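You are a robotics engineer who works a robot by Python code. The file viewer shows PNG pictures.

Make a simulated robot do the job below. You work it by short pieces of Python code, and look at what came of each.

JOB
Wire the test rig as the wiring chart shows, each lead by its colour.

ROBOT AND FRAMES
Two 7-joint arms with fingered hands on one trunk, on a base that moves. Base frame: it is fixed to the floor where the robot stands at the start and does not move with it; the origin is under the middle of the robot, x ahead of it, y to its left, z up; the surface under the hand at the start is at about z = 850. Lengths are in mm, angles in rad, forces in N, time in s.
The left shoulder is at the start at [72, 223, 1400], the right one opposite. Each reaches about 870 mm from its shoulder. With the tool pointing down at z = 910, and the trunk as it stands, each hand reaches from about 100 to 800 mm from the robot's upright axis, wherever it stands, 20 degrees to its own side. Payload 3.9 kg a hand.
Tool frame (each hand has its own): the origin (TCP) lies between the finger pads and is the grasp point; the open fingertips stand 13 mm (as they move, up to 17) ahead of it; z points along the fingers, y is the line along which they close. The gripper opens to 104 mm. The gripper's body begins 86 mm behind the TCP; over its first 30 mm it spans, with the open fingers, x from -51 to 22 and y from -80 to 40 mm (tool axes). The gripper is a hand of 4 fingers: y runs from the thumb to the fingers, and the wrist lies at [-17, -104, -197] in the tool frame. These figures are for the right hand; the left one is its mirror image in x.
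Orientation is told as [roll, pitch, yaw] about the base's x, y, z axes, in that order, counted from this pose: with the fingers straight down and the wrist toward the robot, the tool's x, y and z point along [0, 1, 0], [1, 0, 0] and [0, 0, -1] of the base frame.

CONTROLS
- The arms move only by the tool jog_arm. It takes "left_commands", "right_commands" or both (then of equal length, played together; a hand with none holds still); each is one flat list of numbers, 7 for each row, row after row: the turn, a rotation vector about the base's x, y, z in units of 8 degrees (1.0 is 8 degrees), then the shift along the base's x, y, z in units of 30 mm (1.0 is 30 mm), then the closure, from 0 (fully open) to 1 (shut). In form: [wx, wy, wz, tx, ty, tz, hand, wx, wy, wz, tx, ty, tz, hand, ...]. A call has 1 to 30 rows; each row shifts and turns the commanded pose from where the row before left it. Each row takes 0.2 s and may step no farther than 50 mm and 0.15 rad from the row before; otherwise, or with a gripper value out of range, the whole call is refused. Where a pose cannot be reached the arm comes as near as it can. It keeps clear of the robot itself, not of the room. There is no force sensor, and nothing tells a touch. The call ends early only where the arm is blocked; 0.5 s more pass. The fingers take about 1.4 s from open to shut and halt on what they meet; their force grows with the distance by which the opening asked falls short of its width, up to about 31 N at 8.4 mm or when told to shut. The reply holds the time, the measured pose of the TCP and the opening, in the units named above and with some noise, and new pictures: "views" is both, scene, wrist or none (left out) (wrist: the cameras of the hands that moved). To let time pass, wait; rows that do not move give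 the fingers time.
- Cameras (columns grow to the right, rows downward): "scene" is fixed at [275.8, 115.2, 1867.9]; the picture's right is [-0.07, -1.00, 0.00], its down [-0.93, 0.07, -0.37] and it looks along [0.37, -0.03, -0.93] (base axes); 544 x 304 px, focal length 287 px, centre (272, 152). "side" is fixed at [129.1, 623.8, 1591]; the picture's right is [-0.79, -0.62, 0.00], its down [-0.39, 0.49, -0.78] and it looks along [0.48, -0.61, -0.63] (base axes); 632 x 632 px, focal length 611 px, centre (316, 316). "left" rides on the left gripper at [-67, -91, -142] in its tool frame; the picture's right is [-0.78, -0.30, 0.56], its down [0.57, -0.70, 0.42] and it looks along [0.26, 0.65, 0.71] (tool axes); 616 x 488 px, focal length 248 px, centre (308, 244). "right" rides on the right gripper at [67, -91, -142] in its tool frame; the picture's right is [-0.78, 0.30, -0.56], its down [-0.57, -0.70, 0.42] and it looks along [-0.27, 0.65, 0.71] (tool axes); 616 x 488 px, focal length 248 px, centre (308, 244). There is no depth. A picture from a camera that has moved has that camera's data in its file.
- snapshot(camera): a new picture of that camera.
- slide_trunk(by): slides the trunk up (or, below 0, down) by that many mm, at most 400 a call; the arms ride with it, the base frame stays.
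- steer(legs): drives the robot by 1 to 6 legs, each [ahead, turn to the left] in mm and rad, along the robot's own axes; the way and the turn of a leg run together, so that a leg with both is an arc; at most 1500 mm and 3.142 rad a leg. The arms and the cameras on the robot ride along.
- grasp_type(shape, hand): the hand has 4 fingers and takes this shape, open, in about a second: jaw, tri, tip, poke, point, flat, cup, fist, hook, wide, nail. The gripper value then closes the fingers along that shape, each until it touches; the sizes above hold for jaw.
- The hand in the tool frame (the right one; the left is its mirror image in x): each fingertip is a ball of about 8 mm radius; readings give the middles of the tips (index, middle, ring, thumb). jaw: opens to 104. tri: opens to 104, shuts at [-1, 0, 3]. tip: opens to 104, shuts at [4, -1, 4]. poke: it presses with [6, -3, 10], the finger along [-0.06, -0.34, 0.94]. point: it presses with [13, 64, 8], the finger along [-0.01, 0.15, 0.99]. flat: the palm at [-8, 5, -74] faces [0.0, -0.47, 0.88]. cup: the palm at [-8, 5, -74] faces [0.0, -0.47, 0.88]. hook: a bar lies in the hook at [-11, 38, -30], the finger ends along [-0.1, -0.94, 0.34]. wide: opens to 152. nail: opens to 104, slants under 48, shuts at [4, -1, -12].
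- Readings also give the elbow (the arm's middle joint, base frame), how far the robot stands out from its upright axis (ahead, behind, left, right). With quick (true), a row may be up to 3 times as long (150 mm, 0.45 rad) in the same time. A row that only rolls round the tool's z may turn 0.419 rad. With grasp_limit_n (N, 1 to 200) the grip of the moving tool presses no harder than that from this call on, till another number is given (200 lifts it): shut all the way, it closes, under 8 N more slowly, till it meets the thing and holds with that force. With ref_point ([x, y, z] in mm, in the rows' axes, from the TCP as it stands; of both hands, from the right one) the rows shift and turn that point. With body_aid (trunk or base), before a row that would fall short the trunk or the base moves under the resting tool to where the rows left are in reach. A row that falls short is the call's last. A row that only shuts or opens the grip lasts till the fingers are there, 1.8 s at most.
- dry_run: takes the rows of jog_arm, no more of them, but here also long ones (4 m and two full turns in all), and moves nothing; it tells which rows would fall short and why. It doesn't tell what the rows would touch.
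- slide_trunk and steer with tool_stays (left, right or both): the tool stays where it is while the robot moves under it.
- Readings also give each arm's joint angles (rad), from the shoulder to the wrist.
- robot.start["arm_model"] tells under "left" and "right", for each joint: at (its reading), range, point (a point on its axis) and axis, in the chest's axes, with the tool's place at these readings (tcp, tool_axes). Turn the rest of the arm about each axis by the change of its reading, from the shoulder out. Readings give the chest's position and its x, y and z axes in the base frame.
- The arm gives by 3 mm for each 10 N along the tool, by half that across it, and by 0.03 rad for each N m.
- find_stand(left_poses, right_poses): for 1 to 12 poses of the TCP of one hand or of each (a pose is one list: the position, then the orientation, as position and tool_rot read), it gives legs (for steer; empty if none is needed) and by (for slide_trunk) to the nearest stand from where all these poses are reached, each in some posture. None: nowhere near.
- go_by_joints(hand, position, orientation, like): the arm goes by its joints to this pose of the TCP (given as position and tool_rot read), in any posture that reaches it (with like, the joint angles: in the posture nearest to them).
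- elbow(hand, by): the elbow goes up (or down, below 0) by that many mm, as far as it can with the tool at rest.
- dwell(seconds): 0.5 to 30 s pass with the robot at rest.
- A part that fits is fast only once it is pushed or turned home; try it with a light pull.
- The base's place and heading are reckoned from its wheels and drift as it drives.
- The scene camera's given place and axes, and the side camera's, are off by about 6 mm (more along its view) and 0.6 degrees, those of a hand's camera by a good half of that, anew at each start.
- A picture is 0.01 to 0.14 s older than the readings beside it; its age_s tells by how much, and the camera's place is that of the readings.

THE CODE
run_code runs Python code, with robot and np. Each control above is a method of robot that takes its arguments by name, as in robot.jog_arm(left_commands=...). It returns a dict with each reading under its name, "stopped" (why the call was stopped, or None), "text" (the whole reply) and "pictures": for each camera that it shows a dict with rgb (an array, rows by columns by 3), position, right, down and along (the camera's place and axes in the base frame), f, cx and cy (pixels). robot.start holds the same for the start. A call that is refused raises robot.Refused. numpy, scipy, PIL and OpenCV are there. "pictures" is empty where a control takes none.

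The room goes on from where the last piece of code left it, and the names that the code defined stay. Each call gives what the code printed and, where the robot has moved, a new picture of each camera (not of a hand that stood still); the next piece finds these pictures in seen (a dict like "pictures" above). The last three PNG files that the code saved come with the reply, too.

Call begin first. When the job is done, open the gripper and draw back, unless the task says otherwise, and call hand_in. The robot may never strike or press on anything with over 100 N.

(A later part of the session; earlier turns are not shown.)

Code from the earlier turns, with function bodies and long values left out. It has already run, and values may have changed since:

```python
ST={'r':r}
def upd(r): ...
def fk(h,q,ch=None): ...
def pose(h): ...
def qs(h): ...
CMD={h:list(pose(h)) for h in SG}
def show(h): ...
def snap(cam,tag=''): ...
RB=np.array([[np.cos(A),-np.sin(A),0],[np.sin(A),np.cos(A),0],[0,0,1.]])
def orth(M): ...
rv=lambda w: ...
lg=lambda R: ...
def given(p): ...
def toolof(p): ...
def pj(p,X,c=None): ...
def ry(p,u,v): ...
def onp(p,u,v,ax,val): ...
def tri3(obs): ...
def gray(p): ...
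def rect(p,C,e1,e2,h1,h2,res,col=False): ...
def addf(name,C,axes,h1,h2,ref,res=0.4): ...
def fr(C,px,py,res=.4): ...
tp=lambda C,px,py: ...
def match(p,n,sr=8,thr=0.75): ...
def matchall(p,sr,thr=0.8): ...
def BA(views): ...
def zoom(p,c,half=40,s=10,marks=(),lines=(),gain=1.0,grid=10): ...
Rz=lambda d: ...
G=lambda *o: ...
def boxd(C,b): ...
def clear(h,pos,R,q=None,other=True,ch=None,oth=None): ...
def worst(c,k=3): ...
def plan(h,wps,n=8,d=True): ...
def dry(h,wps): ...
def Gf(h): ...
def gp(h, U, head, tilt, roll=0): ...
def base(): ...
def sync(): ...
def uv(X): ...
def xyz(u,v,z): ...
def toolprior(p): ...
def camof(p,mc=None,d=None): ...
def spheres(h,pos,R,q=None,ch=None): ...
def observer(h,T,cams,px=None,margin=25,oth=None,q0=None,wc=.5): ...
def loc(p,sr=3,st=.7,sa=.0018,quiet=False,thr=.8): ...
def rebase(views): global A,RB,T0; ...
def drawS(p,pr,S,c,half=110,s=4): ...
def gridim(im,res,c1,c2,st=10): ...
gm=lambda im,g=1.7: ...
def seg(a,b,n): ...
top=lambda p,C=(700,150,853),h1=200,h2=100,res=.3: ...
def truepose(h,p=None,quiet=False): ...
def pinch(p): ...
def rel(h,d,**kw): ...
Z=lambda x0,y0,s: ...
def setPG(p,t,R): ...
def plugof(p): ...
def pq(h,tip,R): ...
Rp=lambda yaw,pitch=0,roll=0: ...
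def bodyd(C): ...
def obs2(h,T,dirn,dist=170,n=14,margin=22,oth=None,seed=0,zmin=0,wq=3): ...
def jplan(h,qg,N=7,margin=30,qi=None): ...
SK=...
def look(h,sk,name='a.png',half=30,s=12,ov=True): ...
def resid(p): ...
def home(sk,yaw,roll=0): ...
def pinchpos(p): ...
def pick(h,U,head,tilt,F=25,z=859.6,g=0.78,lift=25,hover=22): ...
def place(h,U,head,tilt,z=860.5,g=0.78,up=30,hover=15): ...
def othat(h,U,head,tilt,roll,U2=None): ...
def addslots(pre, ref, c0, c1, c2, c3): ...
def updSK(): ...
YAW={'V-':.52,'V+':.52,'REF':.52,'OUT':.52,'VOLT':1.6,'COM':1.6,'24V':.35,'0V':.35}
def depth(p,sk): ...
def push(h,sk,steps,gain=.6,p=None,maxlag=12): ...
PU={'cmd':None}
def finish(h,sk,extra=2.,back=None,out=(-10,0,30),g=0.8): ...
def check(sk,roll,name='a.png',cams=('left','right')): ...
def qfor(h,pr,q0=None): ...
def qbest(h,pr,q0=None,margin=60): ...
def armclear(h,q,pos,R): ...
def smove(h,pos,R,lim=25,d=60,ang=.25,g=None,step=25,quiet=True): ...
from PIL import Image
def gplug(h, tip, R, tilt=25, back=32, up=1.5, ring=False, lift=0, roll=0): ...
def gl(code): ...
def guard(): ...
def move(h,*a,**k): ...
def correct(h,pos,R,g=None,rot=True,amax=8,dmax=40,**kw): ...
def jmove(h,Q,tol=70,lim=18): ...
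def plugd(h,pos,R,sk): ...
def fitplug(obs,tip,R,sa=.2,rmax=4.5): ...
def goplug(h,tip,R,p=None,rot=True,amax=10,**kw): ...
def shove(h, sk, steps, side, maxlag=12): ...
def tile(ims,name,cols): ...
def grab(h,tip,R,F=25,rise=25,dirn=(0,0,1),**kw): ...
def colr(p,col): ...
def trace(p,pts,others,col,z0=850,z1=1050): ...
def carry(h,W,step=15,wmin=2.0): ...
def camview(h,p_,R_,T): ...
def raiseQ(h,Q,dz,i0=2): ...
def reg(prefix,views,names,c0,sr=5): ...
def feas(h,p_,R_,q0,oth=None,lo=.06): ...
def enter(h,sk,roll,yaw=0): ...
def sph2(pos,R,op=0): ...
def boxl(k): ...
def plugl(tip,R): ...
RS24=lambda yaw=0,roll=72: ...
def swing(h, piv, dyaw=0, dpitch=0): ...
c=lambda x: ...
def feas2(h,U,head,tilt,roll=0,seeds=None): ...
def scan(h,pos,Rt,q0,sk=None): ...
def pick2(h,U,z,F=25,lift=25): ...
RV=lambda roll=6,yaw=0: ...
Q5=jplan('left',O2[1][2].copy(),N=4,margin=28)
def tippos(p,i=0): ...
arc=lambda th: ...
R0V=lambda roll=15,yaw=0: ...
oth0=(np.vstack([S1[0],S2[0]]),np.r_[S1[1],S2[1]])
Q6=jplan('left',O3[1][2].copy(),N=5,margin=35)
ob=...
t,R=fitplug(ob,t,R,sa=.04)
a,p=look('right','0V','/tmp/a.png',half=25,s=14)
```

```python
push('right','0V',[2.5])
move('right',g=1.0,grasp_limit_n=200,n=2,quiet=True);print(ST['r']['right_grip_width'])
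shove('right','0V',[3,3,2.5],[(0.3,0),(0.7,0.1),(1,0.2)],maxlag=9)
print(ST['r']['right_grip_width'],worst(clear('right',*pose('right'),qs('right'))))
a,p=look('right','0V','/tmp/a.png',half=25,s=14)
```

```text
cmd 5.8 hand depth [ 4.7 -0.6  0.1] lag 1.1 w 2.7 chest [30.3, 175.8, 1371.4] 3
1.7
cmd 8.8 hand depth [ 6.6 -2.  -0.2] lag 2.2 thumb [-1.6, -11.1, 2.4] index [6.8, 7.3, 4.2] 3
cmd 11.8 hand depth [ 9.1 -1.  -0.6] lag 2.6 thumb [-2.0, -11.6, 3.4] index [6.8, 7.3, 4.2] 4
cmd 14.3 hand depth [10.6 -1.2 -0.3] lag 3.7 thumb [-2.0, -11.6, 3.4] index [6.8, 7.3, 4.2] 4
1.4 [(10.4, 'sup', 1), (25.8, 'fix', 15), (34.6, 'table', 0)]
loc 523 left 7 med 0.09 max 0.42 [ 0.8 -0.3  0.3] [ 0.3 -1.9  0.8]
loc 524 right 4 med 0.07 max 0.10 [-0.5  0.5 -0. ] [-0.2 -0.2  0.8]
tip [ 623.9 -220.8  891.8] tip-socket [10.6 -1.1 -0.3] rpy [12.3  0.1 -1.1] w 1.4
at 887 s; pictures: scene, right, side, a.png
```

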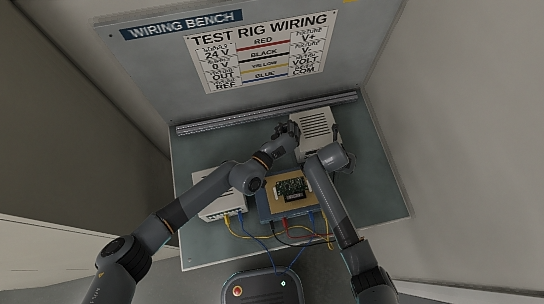

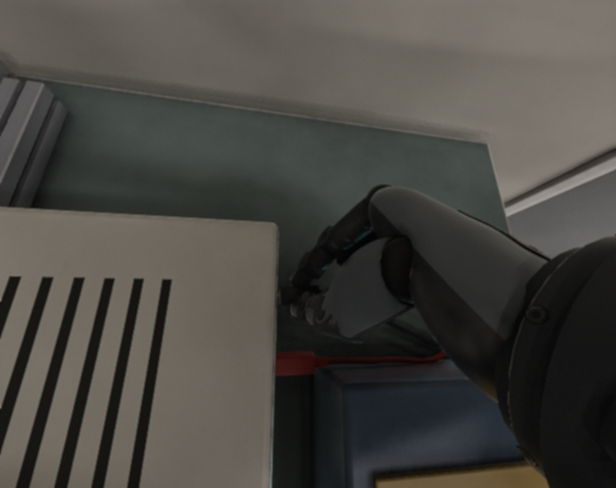

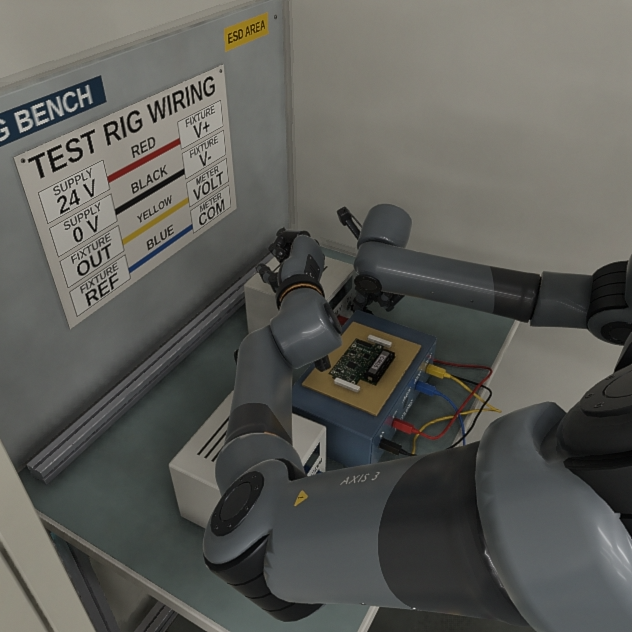

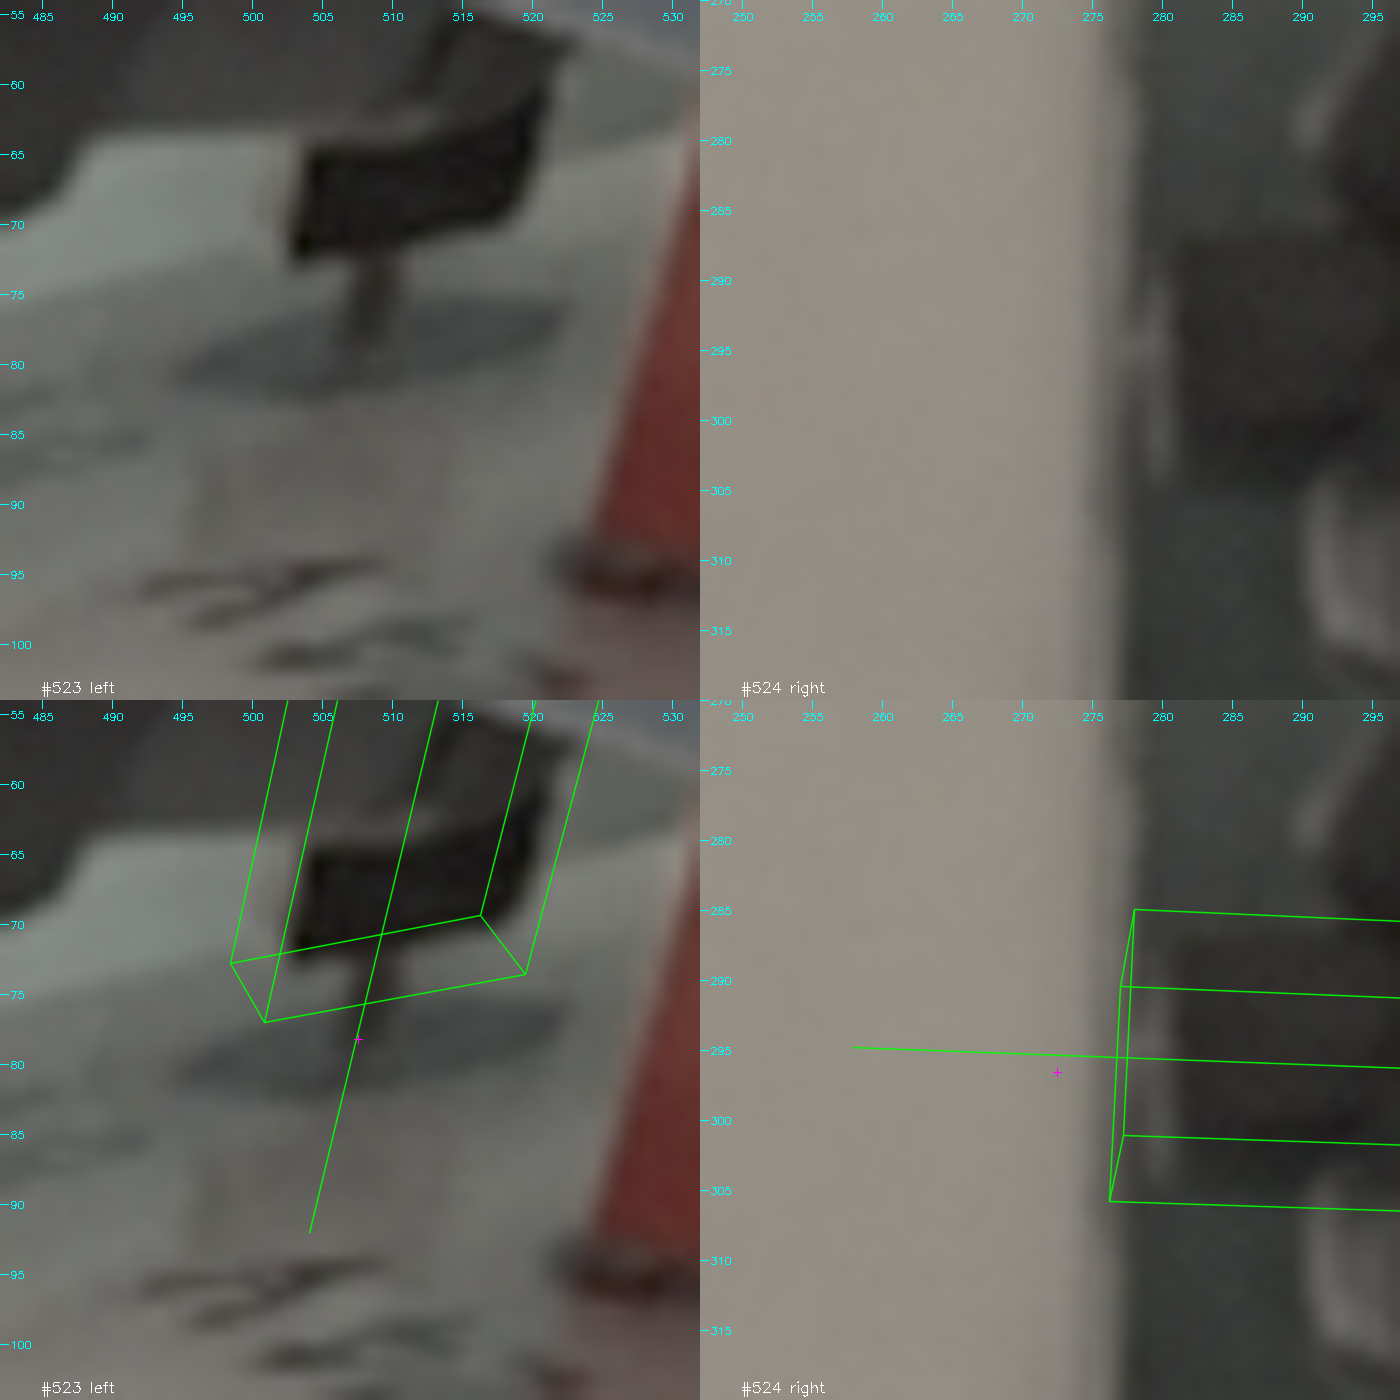

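```python
for s_,l_ in((2,1.1),(2,1.0),(1.8,.7),(1.5,.3)): shove('right','0V',[s_],[(l_,l_*.2)],maxlag=10)
print(ST['r']['right_grip_width'],worst(clear('right',*pose('right'),qs('right'))))
a,p=look('right','0V','/tmp/a.png',half=25,s=14)
```

```text
cmd 16.3 hand depth [11.4  0.  -0.5] lag 4.8 thumb [-1.3, -12.3, 3.3] index [6.8, 7.3, 4.2] 4
cmd 18.3 hand depth [14.2  0.9 -0.2] lag 4.1 thumb [-1.3, -12.3, 3.3] index [6.8, 7.3, 4.2] 4
cmd 20.1 hand depth [14.9  1.1  0.1] lag 5.2 thumb [0.2, -12.3, 2.8] index [6.8, 8.6, 3.7] 4
cmd 21.6 hand depth [15.5  0.8  0.2] lag 6.1 thumb [-0.5, -11.6, 2.7] index [6.8, 8.6, 3.7] 4
1.8 [(7.2, 'sup', 1), (24.0, 'fix', 15), (34.4, 'table', 0)]
loc 529 left 7 med 0.09 max 0.60 [ 0.7 -0.2  0.3] [ 0.4 -1.8  0.6]
loc 530 right 4 med 0.07 max 0.10 [-0.4  0.5 -0.3] [-0.2  0.2  0.8]
tip [ 628.7 -218.8  892.3] tip-socket [15.5  0.9  0.2] rpy [12.2  0.3 -1.3] w 1.8
at 890 s; pictures: scene, right, side, a.png
```

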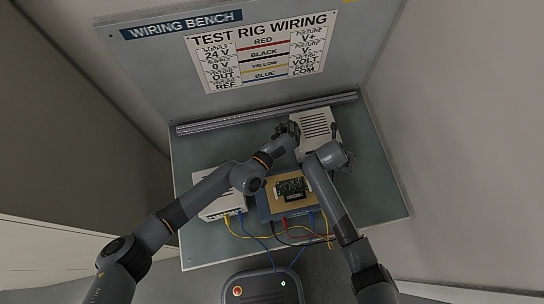

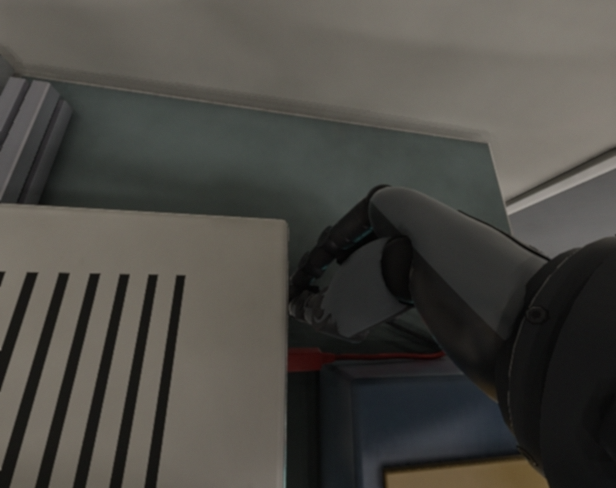

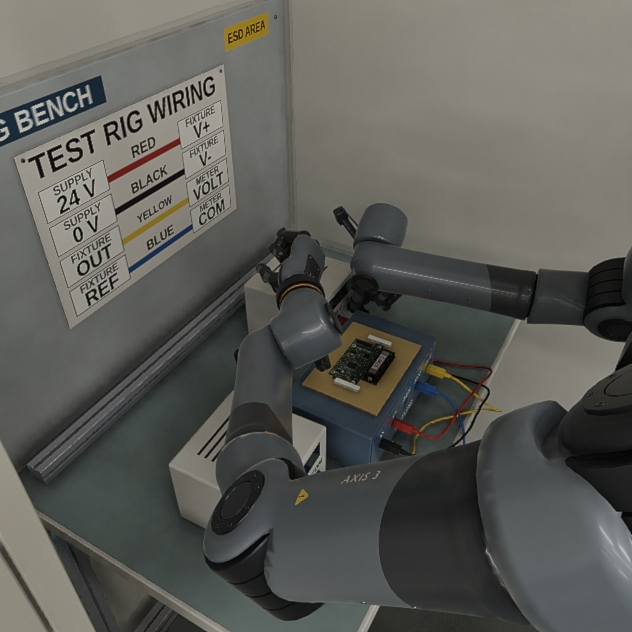

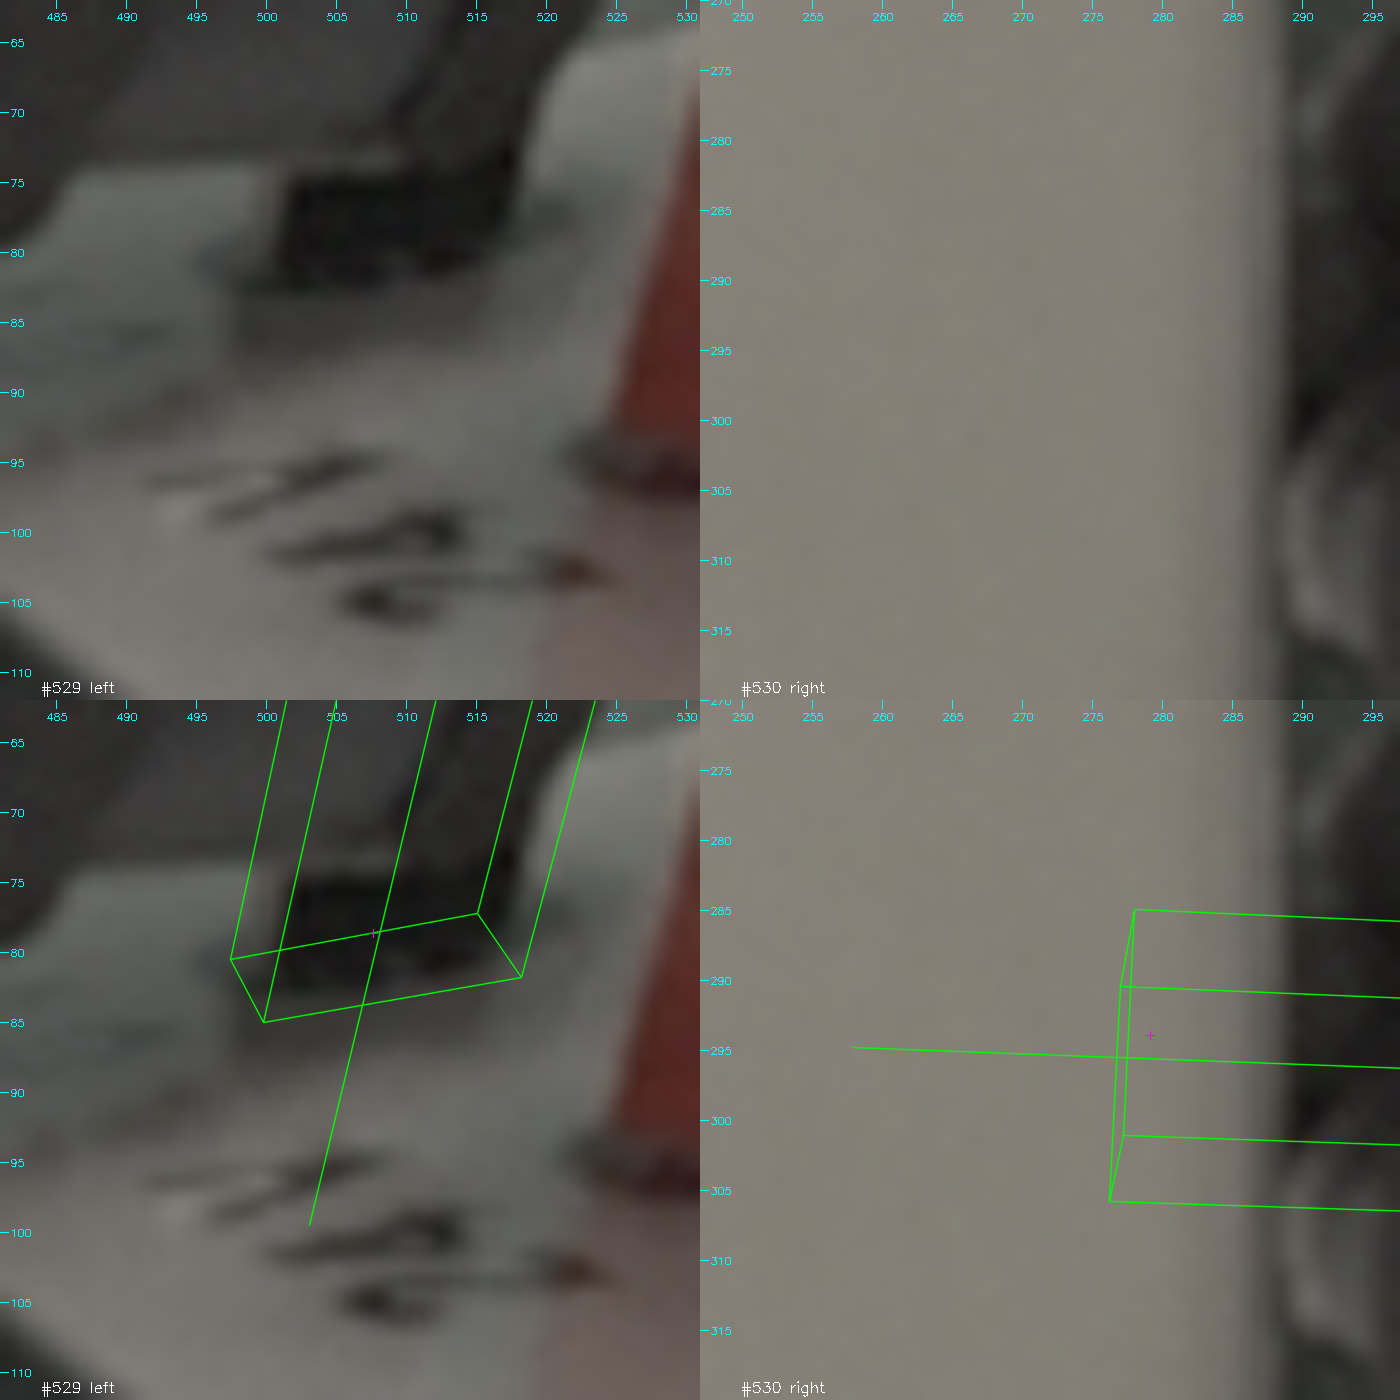

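```python
rel('right',(2,0,0),step=1.5,quiet=True);PU['cmd']+=2
p=loc(snap('right'),quiet=True);e=depth(p,'0V');print('pressed',e,PU['cmd']-e[0])
rel('right',(-4,-2,0),step=2,quiet=True);PU['cmd']-=4
finish('right','0V',extra=0,out=(-16,-2,32),g=0.83)
V=check('0V',12,'/tmp/a.png')
```

```text
pressed [15.8  0.9  0.2] 7.76984321172503
pressed [15.2  1.   0. ] lag 4.4
unloaded [14.5  1.3 -0.1]
pulled 2.5 [13.8  1.6 -0. ]
loc 535 left 7 med 0.11 max 0.40 [-0.   0.6 -0.3] [ 0.4 -0.1  1.2]
loc 536 right 6 med 0.17 max 2.12 [0.1 0.7 0.2] [-0.5  1.5 -0.6]
at 896 s; pictures: scene, right, side, a.png
```

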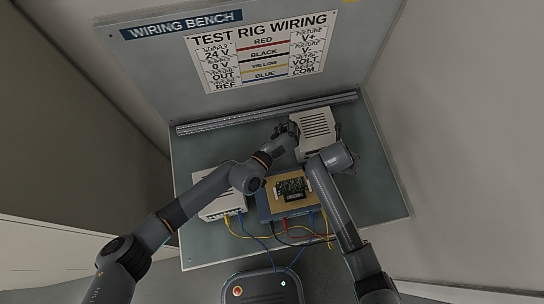

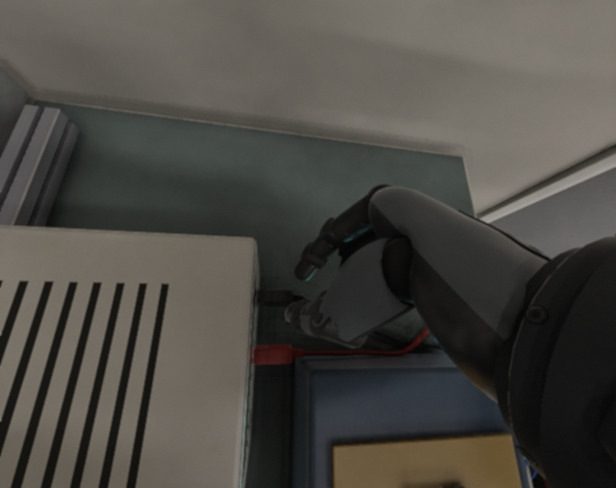

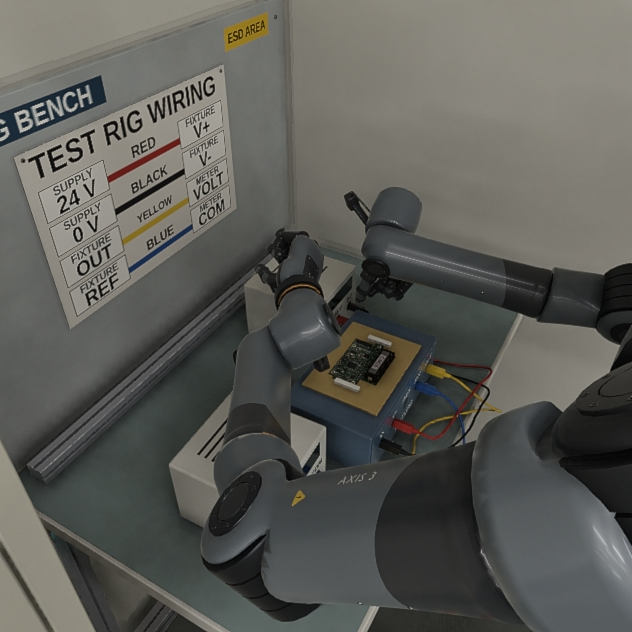

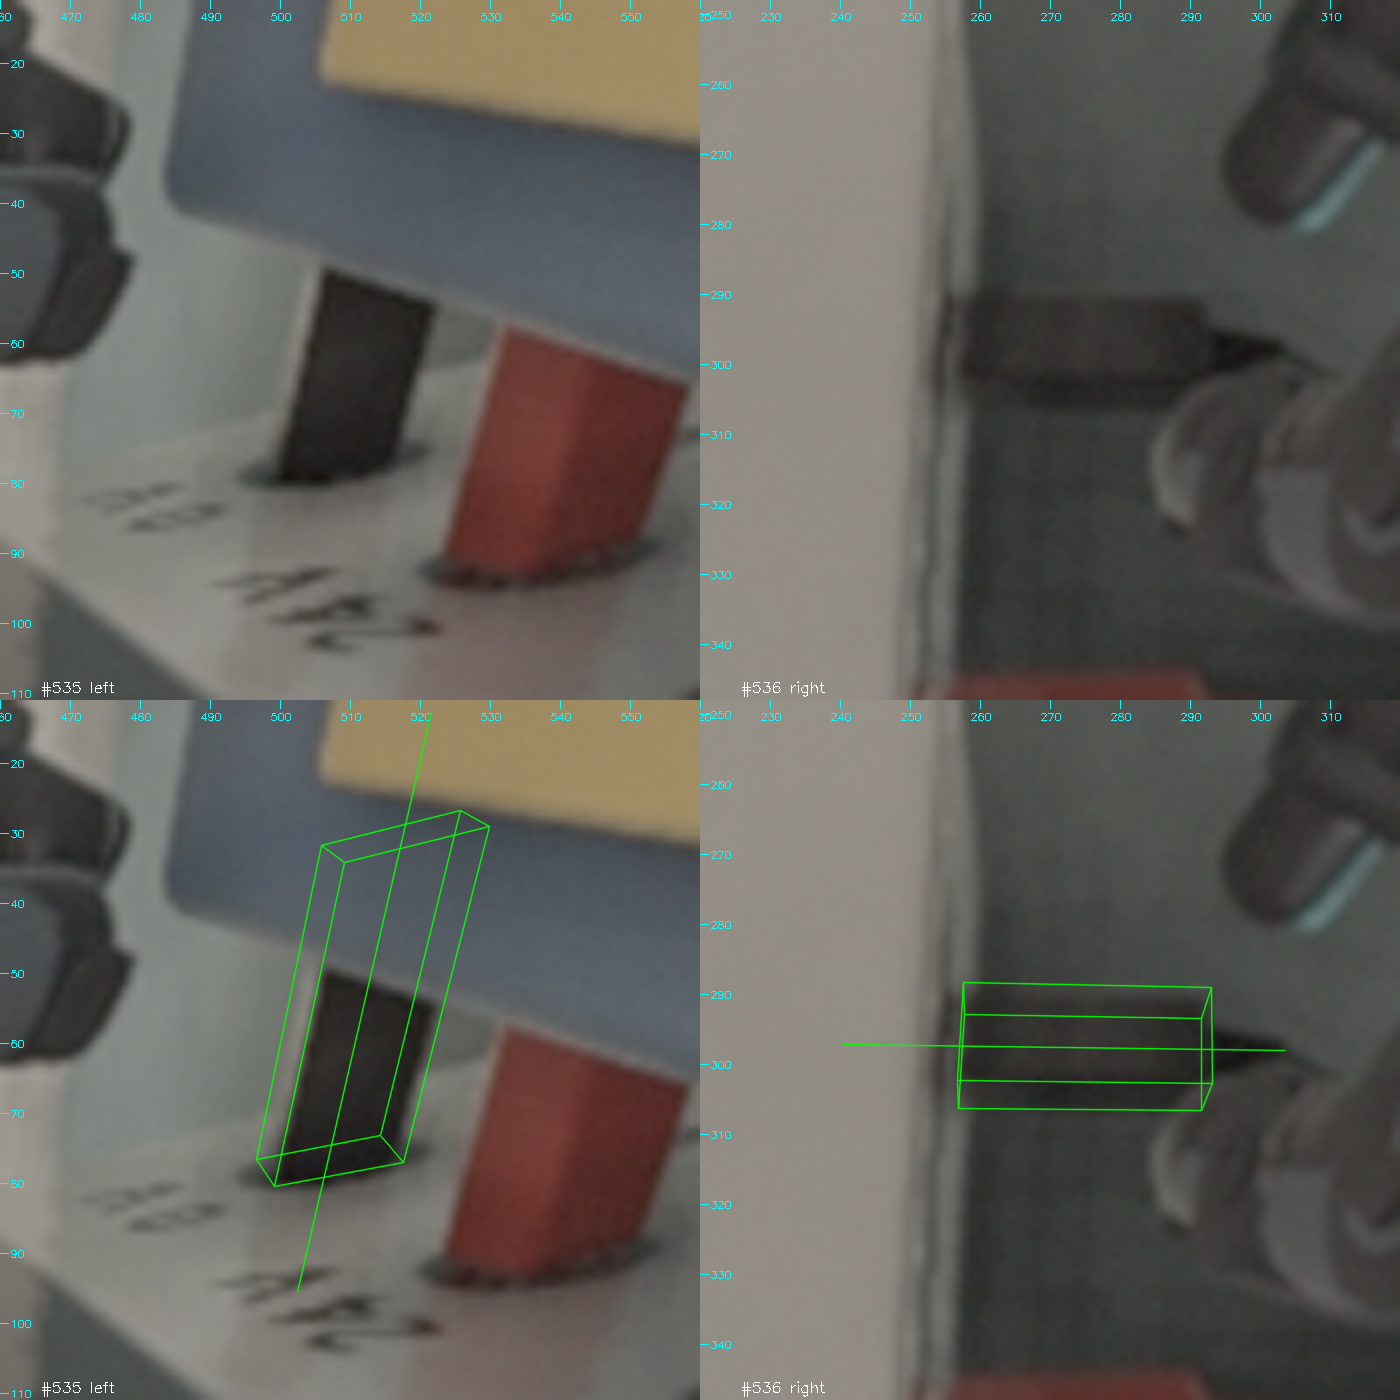

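```python
rel('left',(-17,-2,0),step=10,quiet=True)
jmove('left',Q6[::-1])
W=[gp('right',(560,-235,985),0,25,12),gp('right',(470,-225,990),35,25,0)]
plan('right',W,d=False)
for w_ in W: smove('right',*w_)
p=loc(snap('right'))
L=plugl(*home('24V',YAW['24V'],74))+plugl(*home('0V',YAW['0V'],12))
c=pj(p,(SK['24V']+SK['0V'])/2+[-10,0,0])
tile([zoom(p,c,70,5,gain=1.8,grid=20),zoom(p,c,70,5,gain=1.8,grid=20,lines=L)],'/tmp/a.png',2)
```

```text
left uvz [ 633.5  233.7 1036.8] err [-0.5  0.5  2.3] rot err [ 0.4 -0.1 -0.1] w 22.0 elb [ 216.1  580.8 1165.8] q [0.117, 0.829, -0.773, 1.759, -1.503, -0.386, 1.724] stop None
[(41.3, 'met', 38), (56.1, 'cab', 43), (152.0, 'table', 38)]
right q [0.04, 0.43, -0.2, 1.86, -0.04, -1.69, 2.17] e 0.0 elb [ 145.8 -175.7 1108.7] min clear [(28.9, 'sup', 1), (33.2, 'fix', 11), (66.1, 'pcb', 13)]
right q [-0.45, 0.69, -0.2, 2.23, -0.06, -1.22, 1.82] e 0.0 elb [   0.3 -224.  1161. ] min clear [(58.4, 'sup', 0), (62.5, 'fix', 1), (81.8, 'pcb', 1)]
loc 537 right 23 med 0.11 max 0.56 [ 0.3  0.2 -0.4] [1.  1.3 1.7]
at 907 s; pictures: scene, right, left, side, a.png
```

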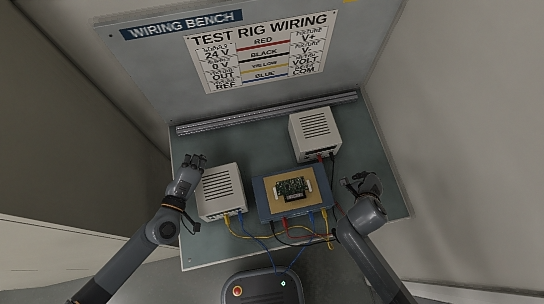

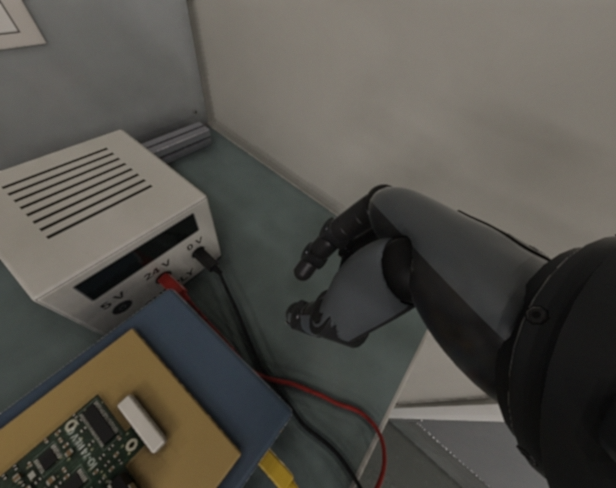

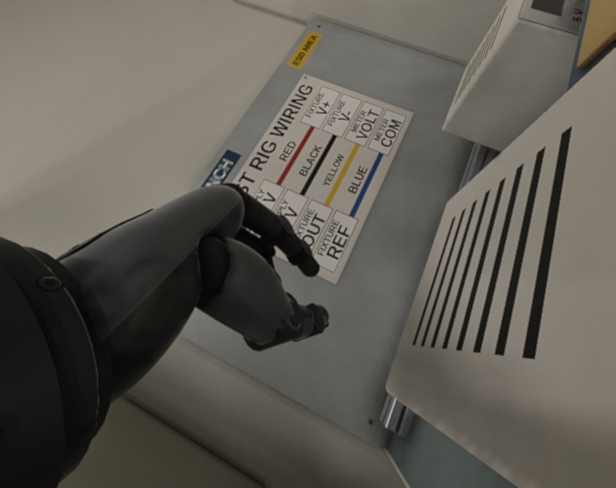

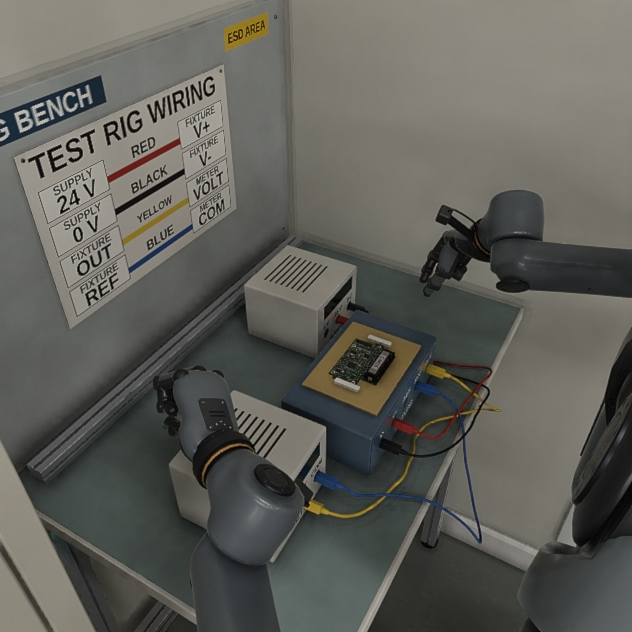

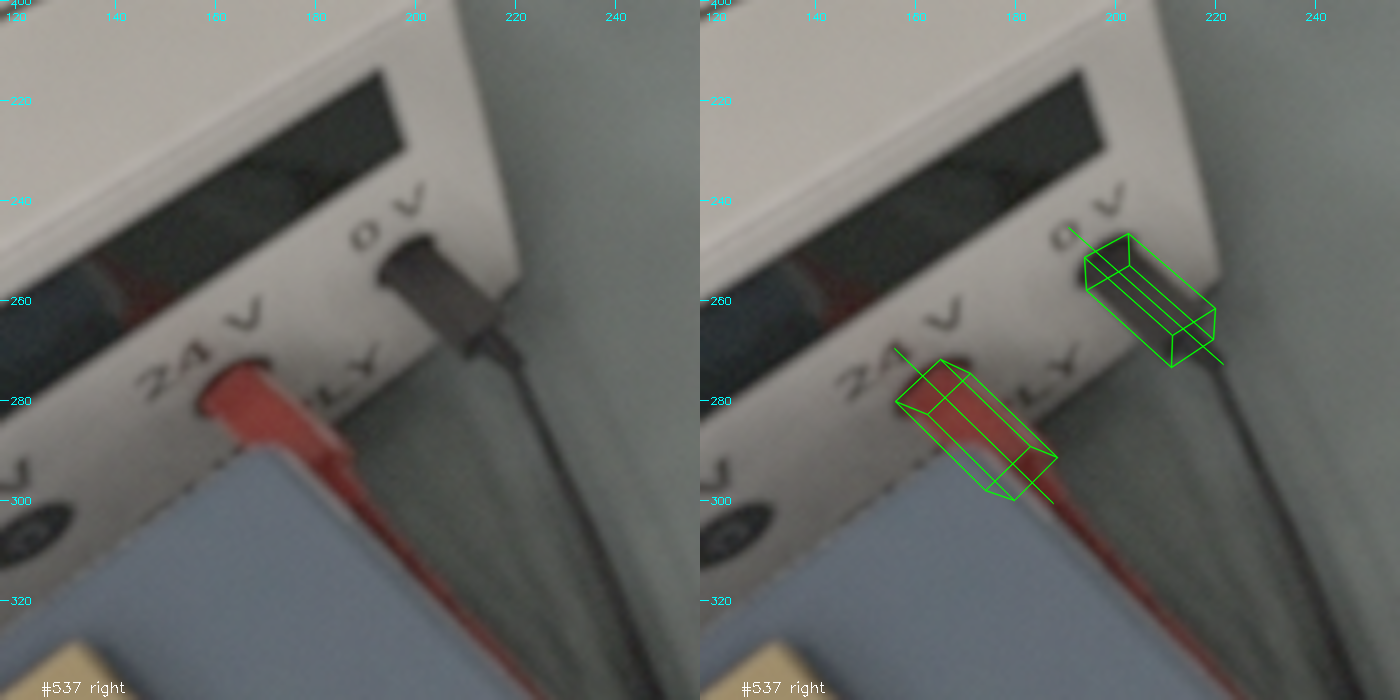

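```python
W=[gp('right',(385,-135,992),45,25,0)];plan('right',W,d=False)
smove('right',*W[0])
p=loc(snap('right'))
L=sum([plugl(*home(k,YAW[k],0)) for k in('V-','V+','REF','OUT')],[])
c=pj(p,(SK['V-']+SK['OUT'])/2+[-10,-10,0])
tile([zoom(p,c,120,3,gain=1.6,grid=20),zoom(p,c,120,3,gain=1.6,grid=20,lines=L)],'/tmp/a.png',2)
jmove('left',Q5)
a=loc(snap('left'))
L2=sum([plugl(*home(k,YAW[k],0)) for k in('VOLT','COM')],[])
c=pj(a,(SK['VOLT']+SK['COM'])/2+[-10,0,0]);c2=pj(a,(SK['V-']+SK['V+'])/2+[-10,0,0])
tile([zoom(a,c,80,4,gain=1.4,grid=20),zoom(a,c,80,4,gain=1.4,grid=20,lines=L2),zoom(a,c2,80,4,gain=1.6,grid=20),zoom(a,c2,80,4,gain=1.6,grid=20,lines=L)],'/tmp/b.png',2)
```

```text
right q [-0.75, 0.72, -0.36, 2.46, -0.32, -1.11, 1.85] e 0.0 elb [ -77.9 -206.9 1203.3] min clear [(46.4, 'pcb', 1), (48.5, 'fix', 1), (128.7, 'wall', 40)]
loc 538 right 30 med 0.13 max 0.92 [ 0.  -1.   0.9] [-0.3 -0.2  0.6]
left uvz [ 509.4  170.4 1005.5] err [ 1.2 -1.9  1.6] rot err [ 0.1  0.  -0.1] w 22.0 elb [ 196.3  597.5 1172.9] q [0.049, 0.901, -0.969, 1.92, -1.716, -0.379, 1.534] stop None
[(23.8, 'met', 1), (92.6, 'fix', 2), (109.3, 'pcb', 3)]
loc 539 left 12 med 0.29 max 0.72 [-0.2 -0.4 -0. ] [ 0.9  0.7 -1.8]
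at 914 s; pictures: scene, right, left, side, a.png, b.png
```

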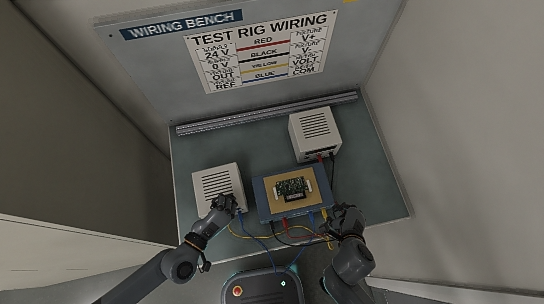

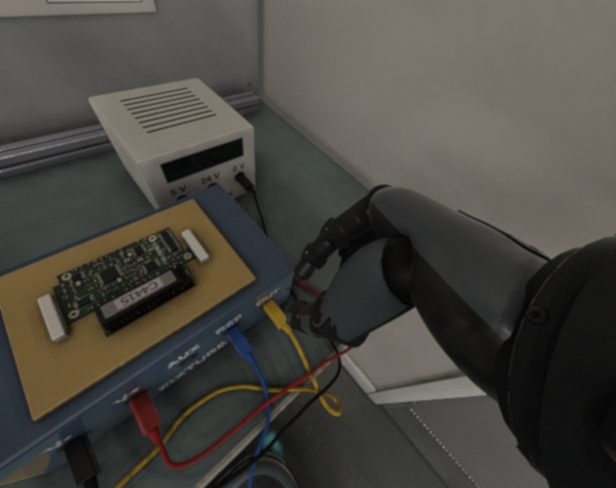

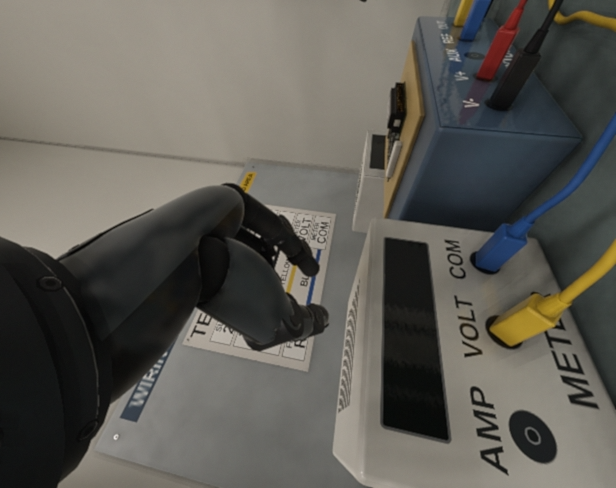

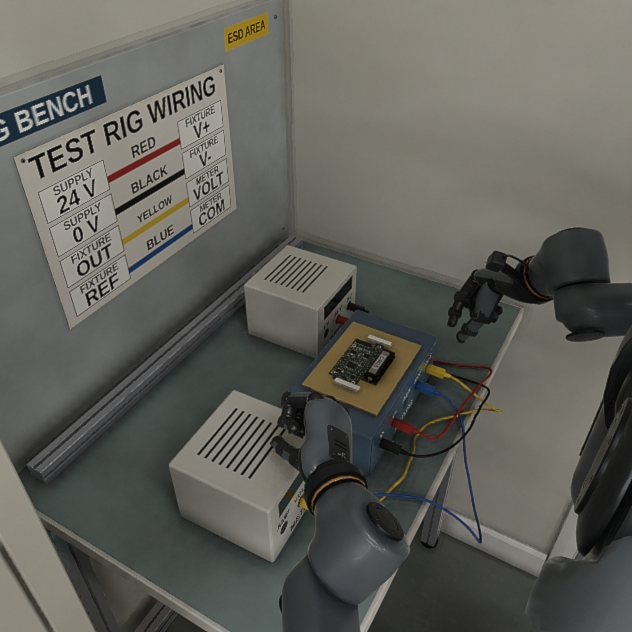

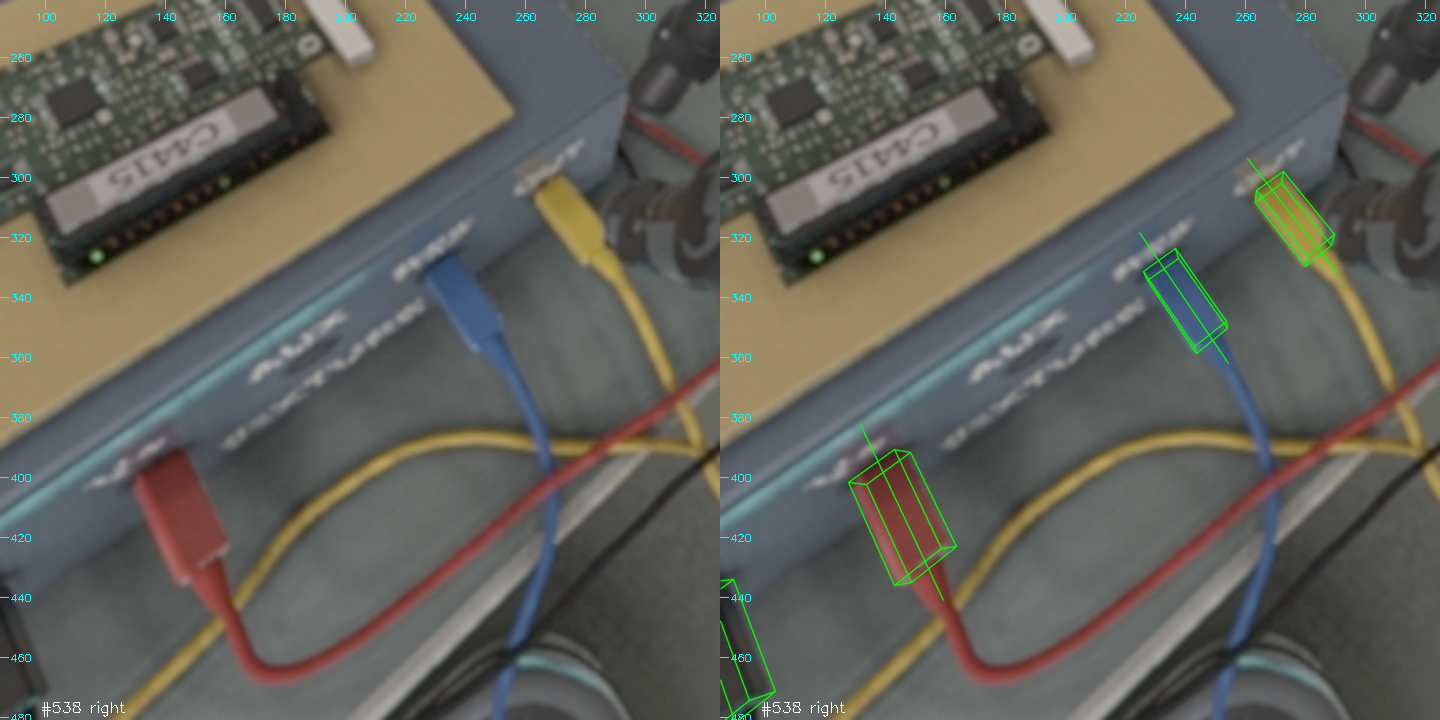

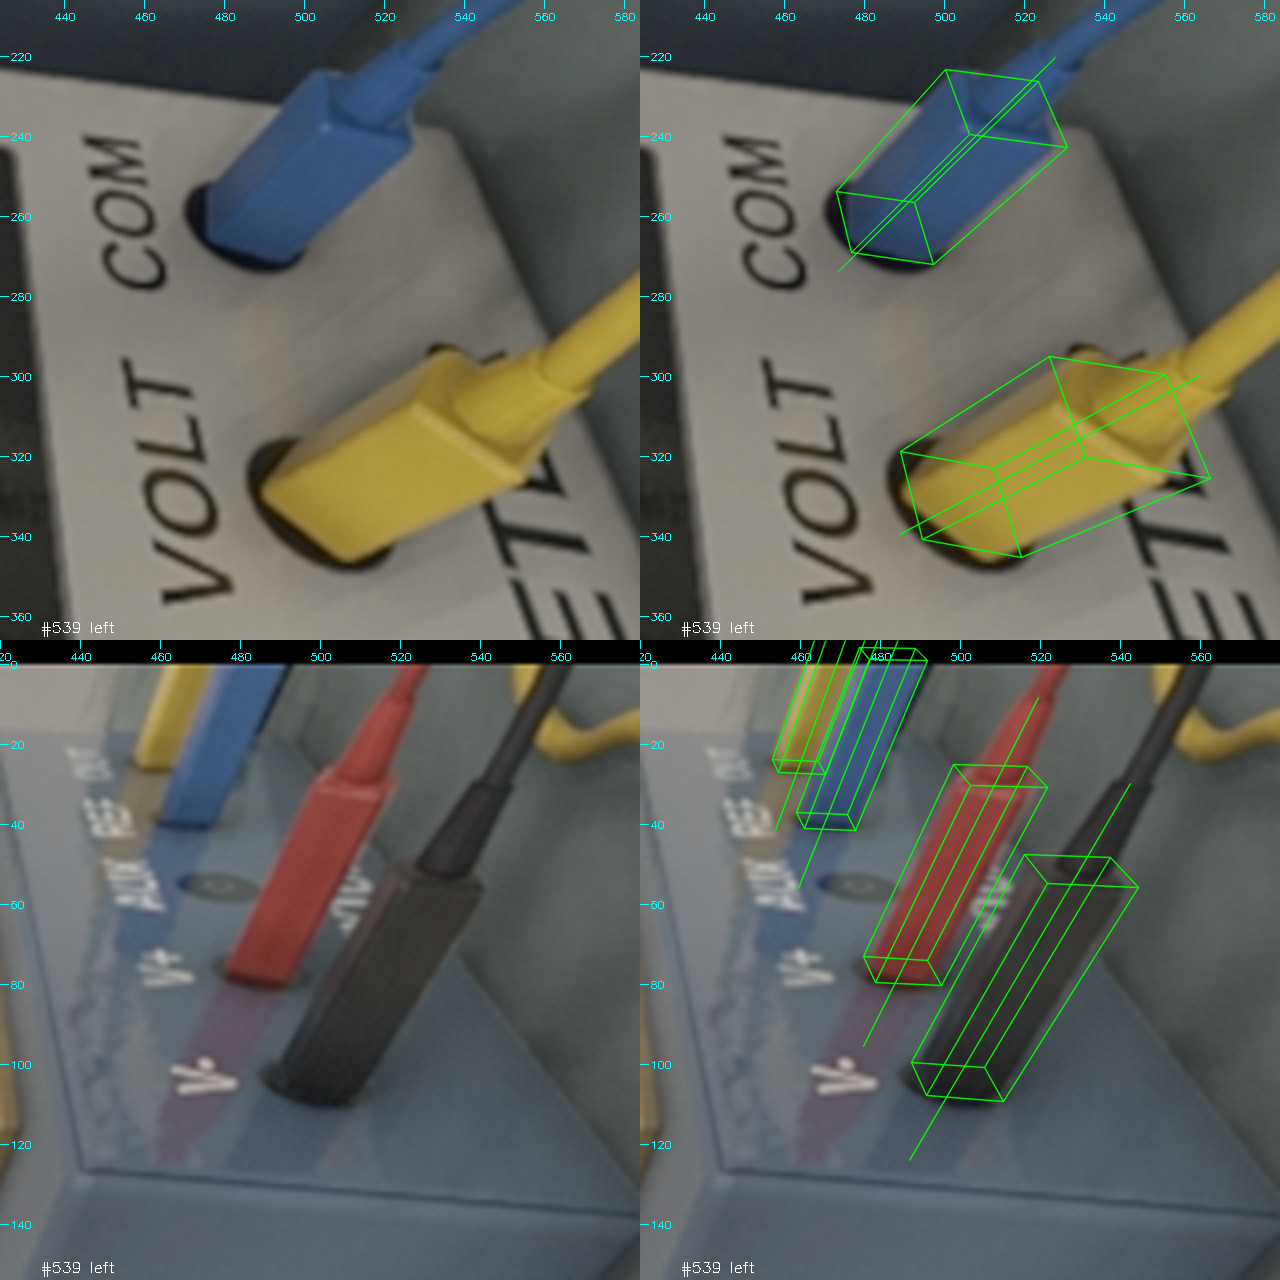

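```python
WL=[(CMD['left'][0]+RB@np.array([10.,30,70]),CMD['left'][1]),(CMD['left'][0]+RB@np.array([0.,50,150]),CMD['left'][1])]
WR=[gp('right',(440,-170,1050),45,25,0),gp('right',(460,-170,1120),45,30,0)]
plan('left',WL);plan('right',WR)
```

```text
left q [-0.01, 1.06, -0.83, 2.12, -1.48, -0.32, 1.38] e 0.0 elb [ 184.7  626.2 1210.1] min clear [(31.0, 'met', 1), (101.8, 'fix', 2), (110.8, 'cab', 43)]
left q [-0.02, 1.3, -0.76, 2.38, -1.13, -0.39, 1.2] e 0.0 elb [ 188.9  658.  1273.6] min clear [(102.2, 'met', 1), (109.5, 'cab', 43), (175.0, 'fix', 0)]
every row is in reach
right q [-0.54, 0.52, -0.16, 2.49, -0.07, -1.33, 1.5] e 0.0 elb [ -26.8 -178.1 1145.2] min clear [(51.4, 'pcb', 0), (60.4, 'fix', 0), (138.9, 'wall', 40)]
right q [-0.1, -0.38, 0.14, 2.49, -0.35, -1.6, 0.67] e 8.6 elb [ 125.9   45.4 1100.5] min clear [(99.2, 'pcb', 1), (115.7, 'fix', 1), (177.6, 'sup', 3)]
right hand would fall short: row 2 (row 2: the arm would meet the robot's body; short by 19.0 mm and 0.017 rad; another posture of the arm reaches the last pose; with body_aid the robot looks for a place from which the rows are in reach)
at 914 s; pictures: scene, side
```

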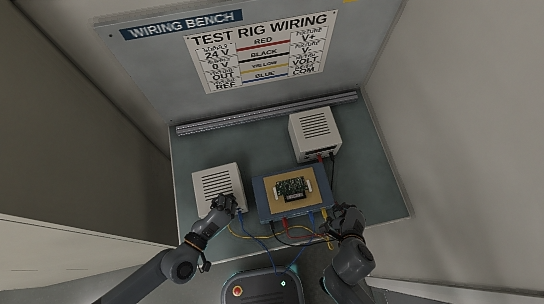

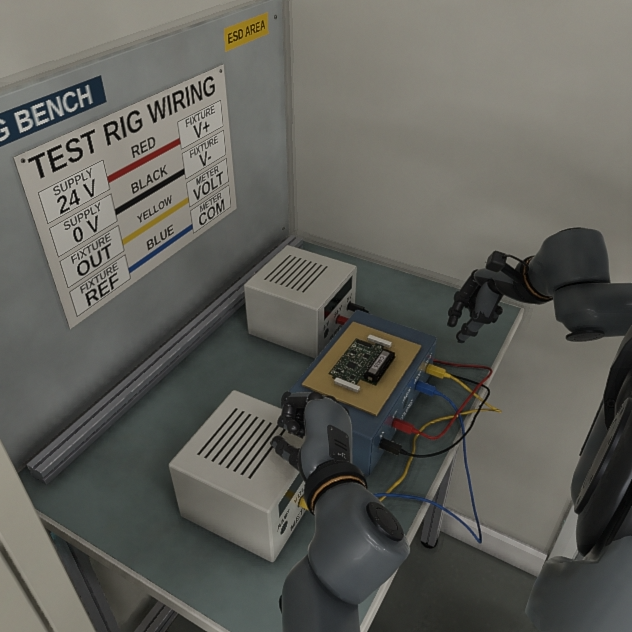

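```python
smove('left',*WL[0]);smove('right',*gp('right',(480,-170,1050),45,25,0))
r=robot.slide_trunk(by=90);upd(r);print(r['stopped'],ST['r']['chest position'])
for h in('left','right'):
    sync(h);move(h,g=0.0,quiet=True);show(h);print(worst(clear(h,*pose(h),qs(h))))
upd(robot.dwell(seconds=3))
s_=snap('side');sc_=snap('scene')
Image.fromarray(zoom(s_,(370,420),150,4,gain=1.4,grid=50)).save('/tmp/a.png')
```

```text
None [32.0, 177.5, 1458.8]
Traceback (most recent call last):
  File "code267", line 4, in <module>
    sync(h);move(h,g=0.0,quiet=True);show(h);print(worst(clear(h,*pose(h),qs(h))))
    ~~~~^^^
TypeError: sync() takes 0 positional arguments but 1 was given
at 919 s; pictures: scene, right, left, side
```

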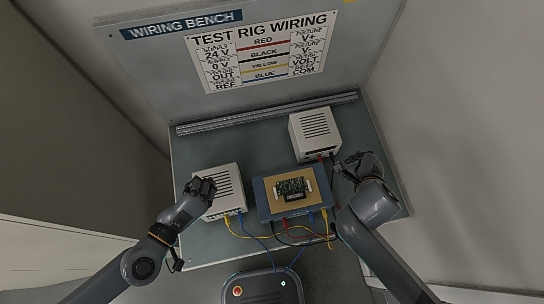

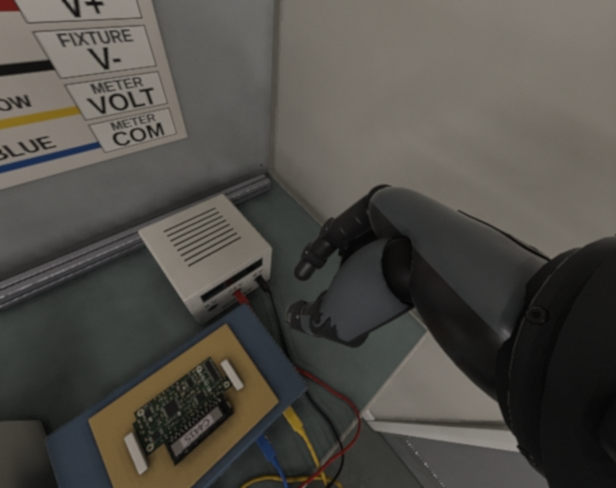

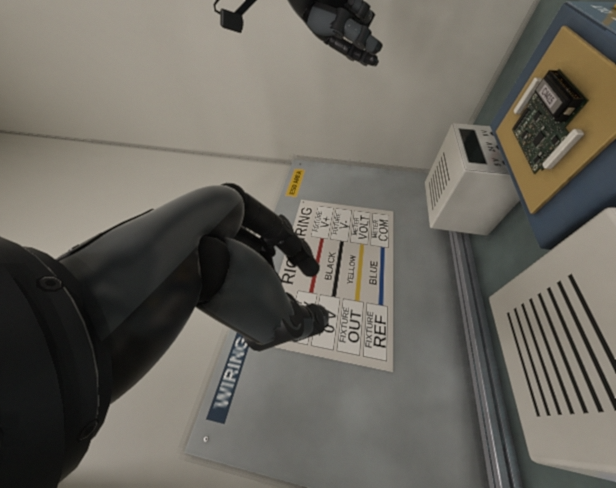

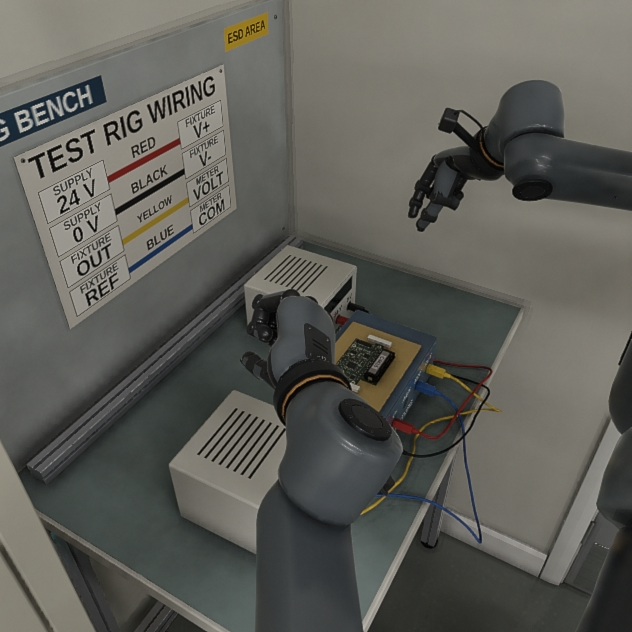

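```python
r=robot.jog_arm(left_commands=[0,0,0,0,0,0,0]*3,right_commands=[0,0,0,0,0,0,0]*3);upd(r)
r=robot.dwell(seconds=4);upd(r);sync()
for h in('left','right'): show(h);print(worst(clear(h,*pose(h),qs(h))))
sc_=snap('scene');p=loc(snap('right'))
Image.fromarray(zoom(sc_,(285,195),100,5,gain=1.4,grid=50)).save('/tmp/a.png')
```

```text
left uvz [ 519.9  201.1 1166.5] err [0. 0. 0.] rot err [0. 0. 0.] w 95.3 elb [ 182.3  626.  1294.8] q [-0.023, 1.044, -0.817, 2.131, -1.449, -0.304, 1.346] stop None
[(111.0, 'cab', 43), (184.8, 'met', 1), (244.7, 'fix', 0)]
right uvz [ 479.9 -172.3 1142. ] err [0. 0. 0.] rot err [0. 0. 0.] w 96.6 elb [  25.8 -244.6 1256.3] q [-0.363, 0.77, -0.222, 2.4, 0.059, -1.356, 1.719] stop None
[(110.7, 'wall', 40), (178.8, 'pcb', 1), (197.6, 'fix', 1)]
loc 541 right 24 med 0.09 max 0.70 [ 0.5  0.1 -0.6] [2.4 0.5 0.4]
at 929 s; pictures: scene, right, left, side, a.png
```

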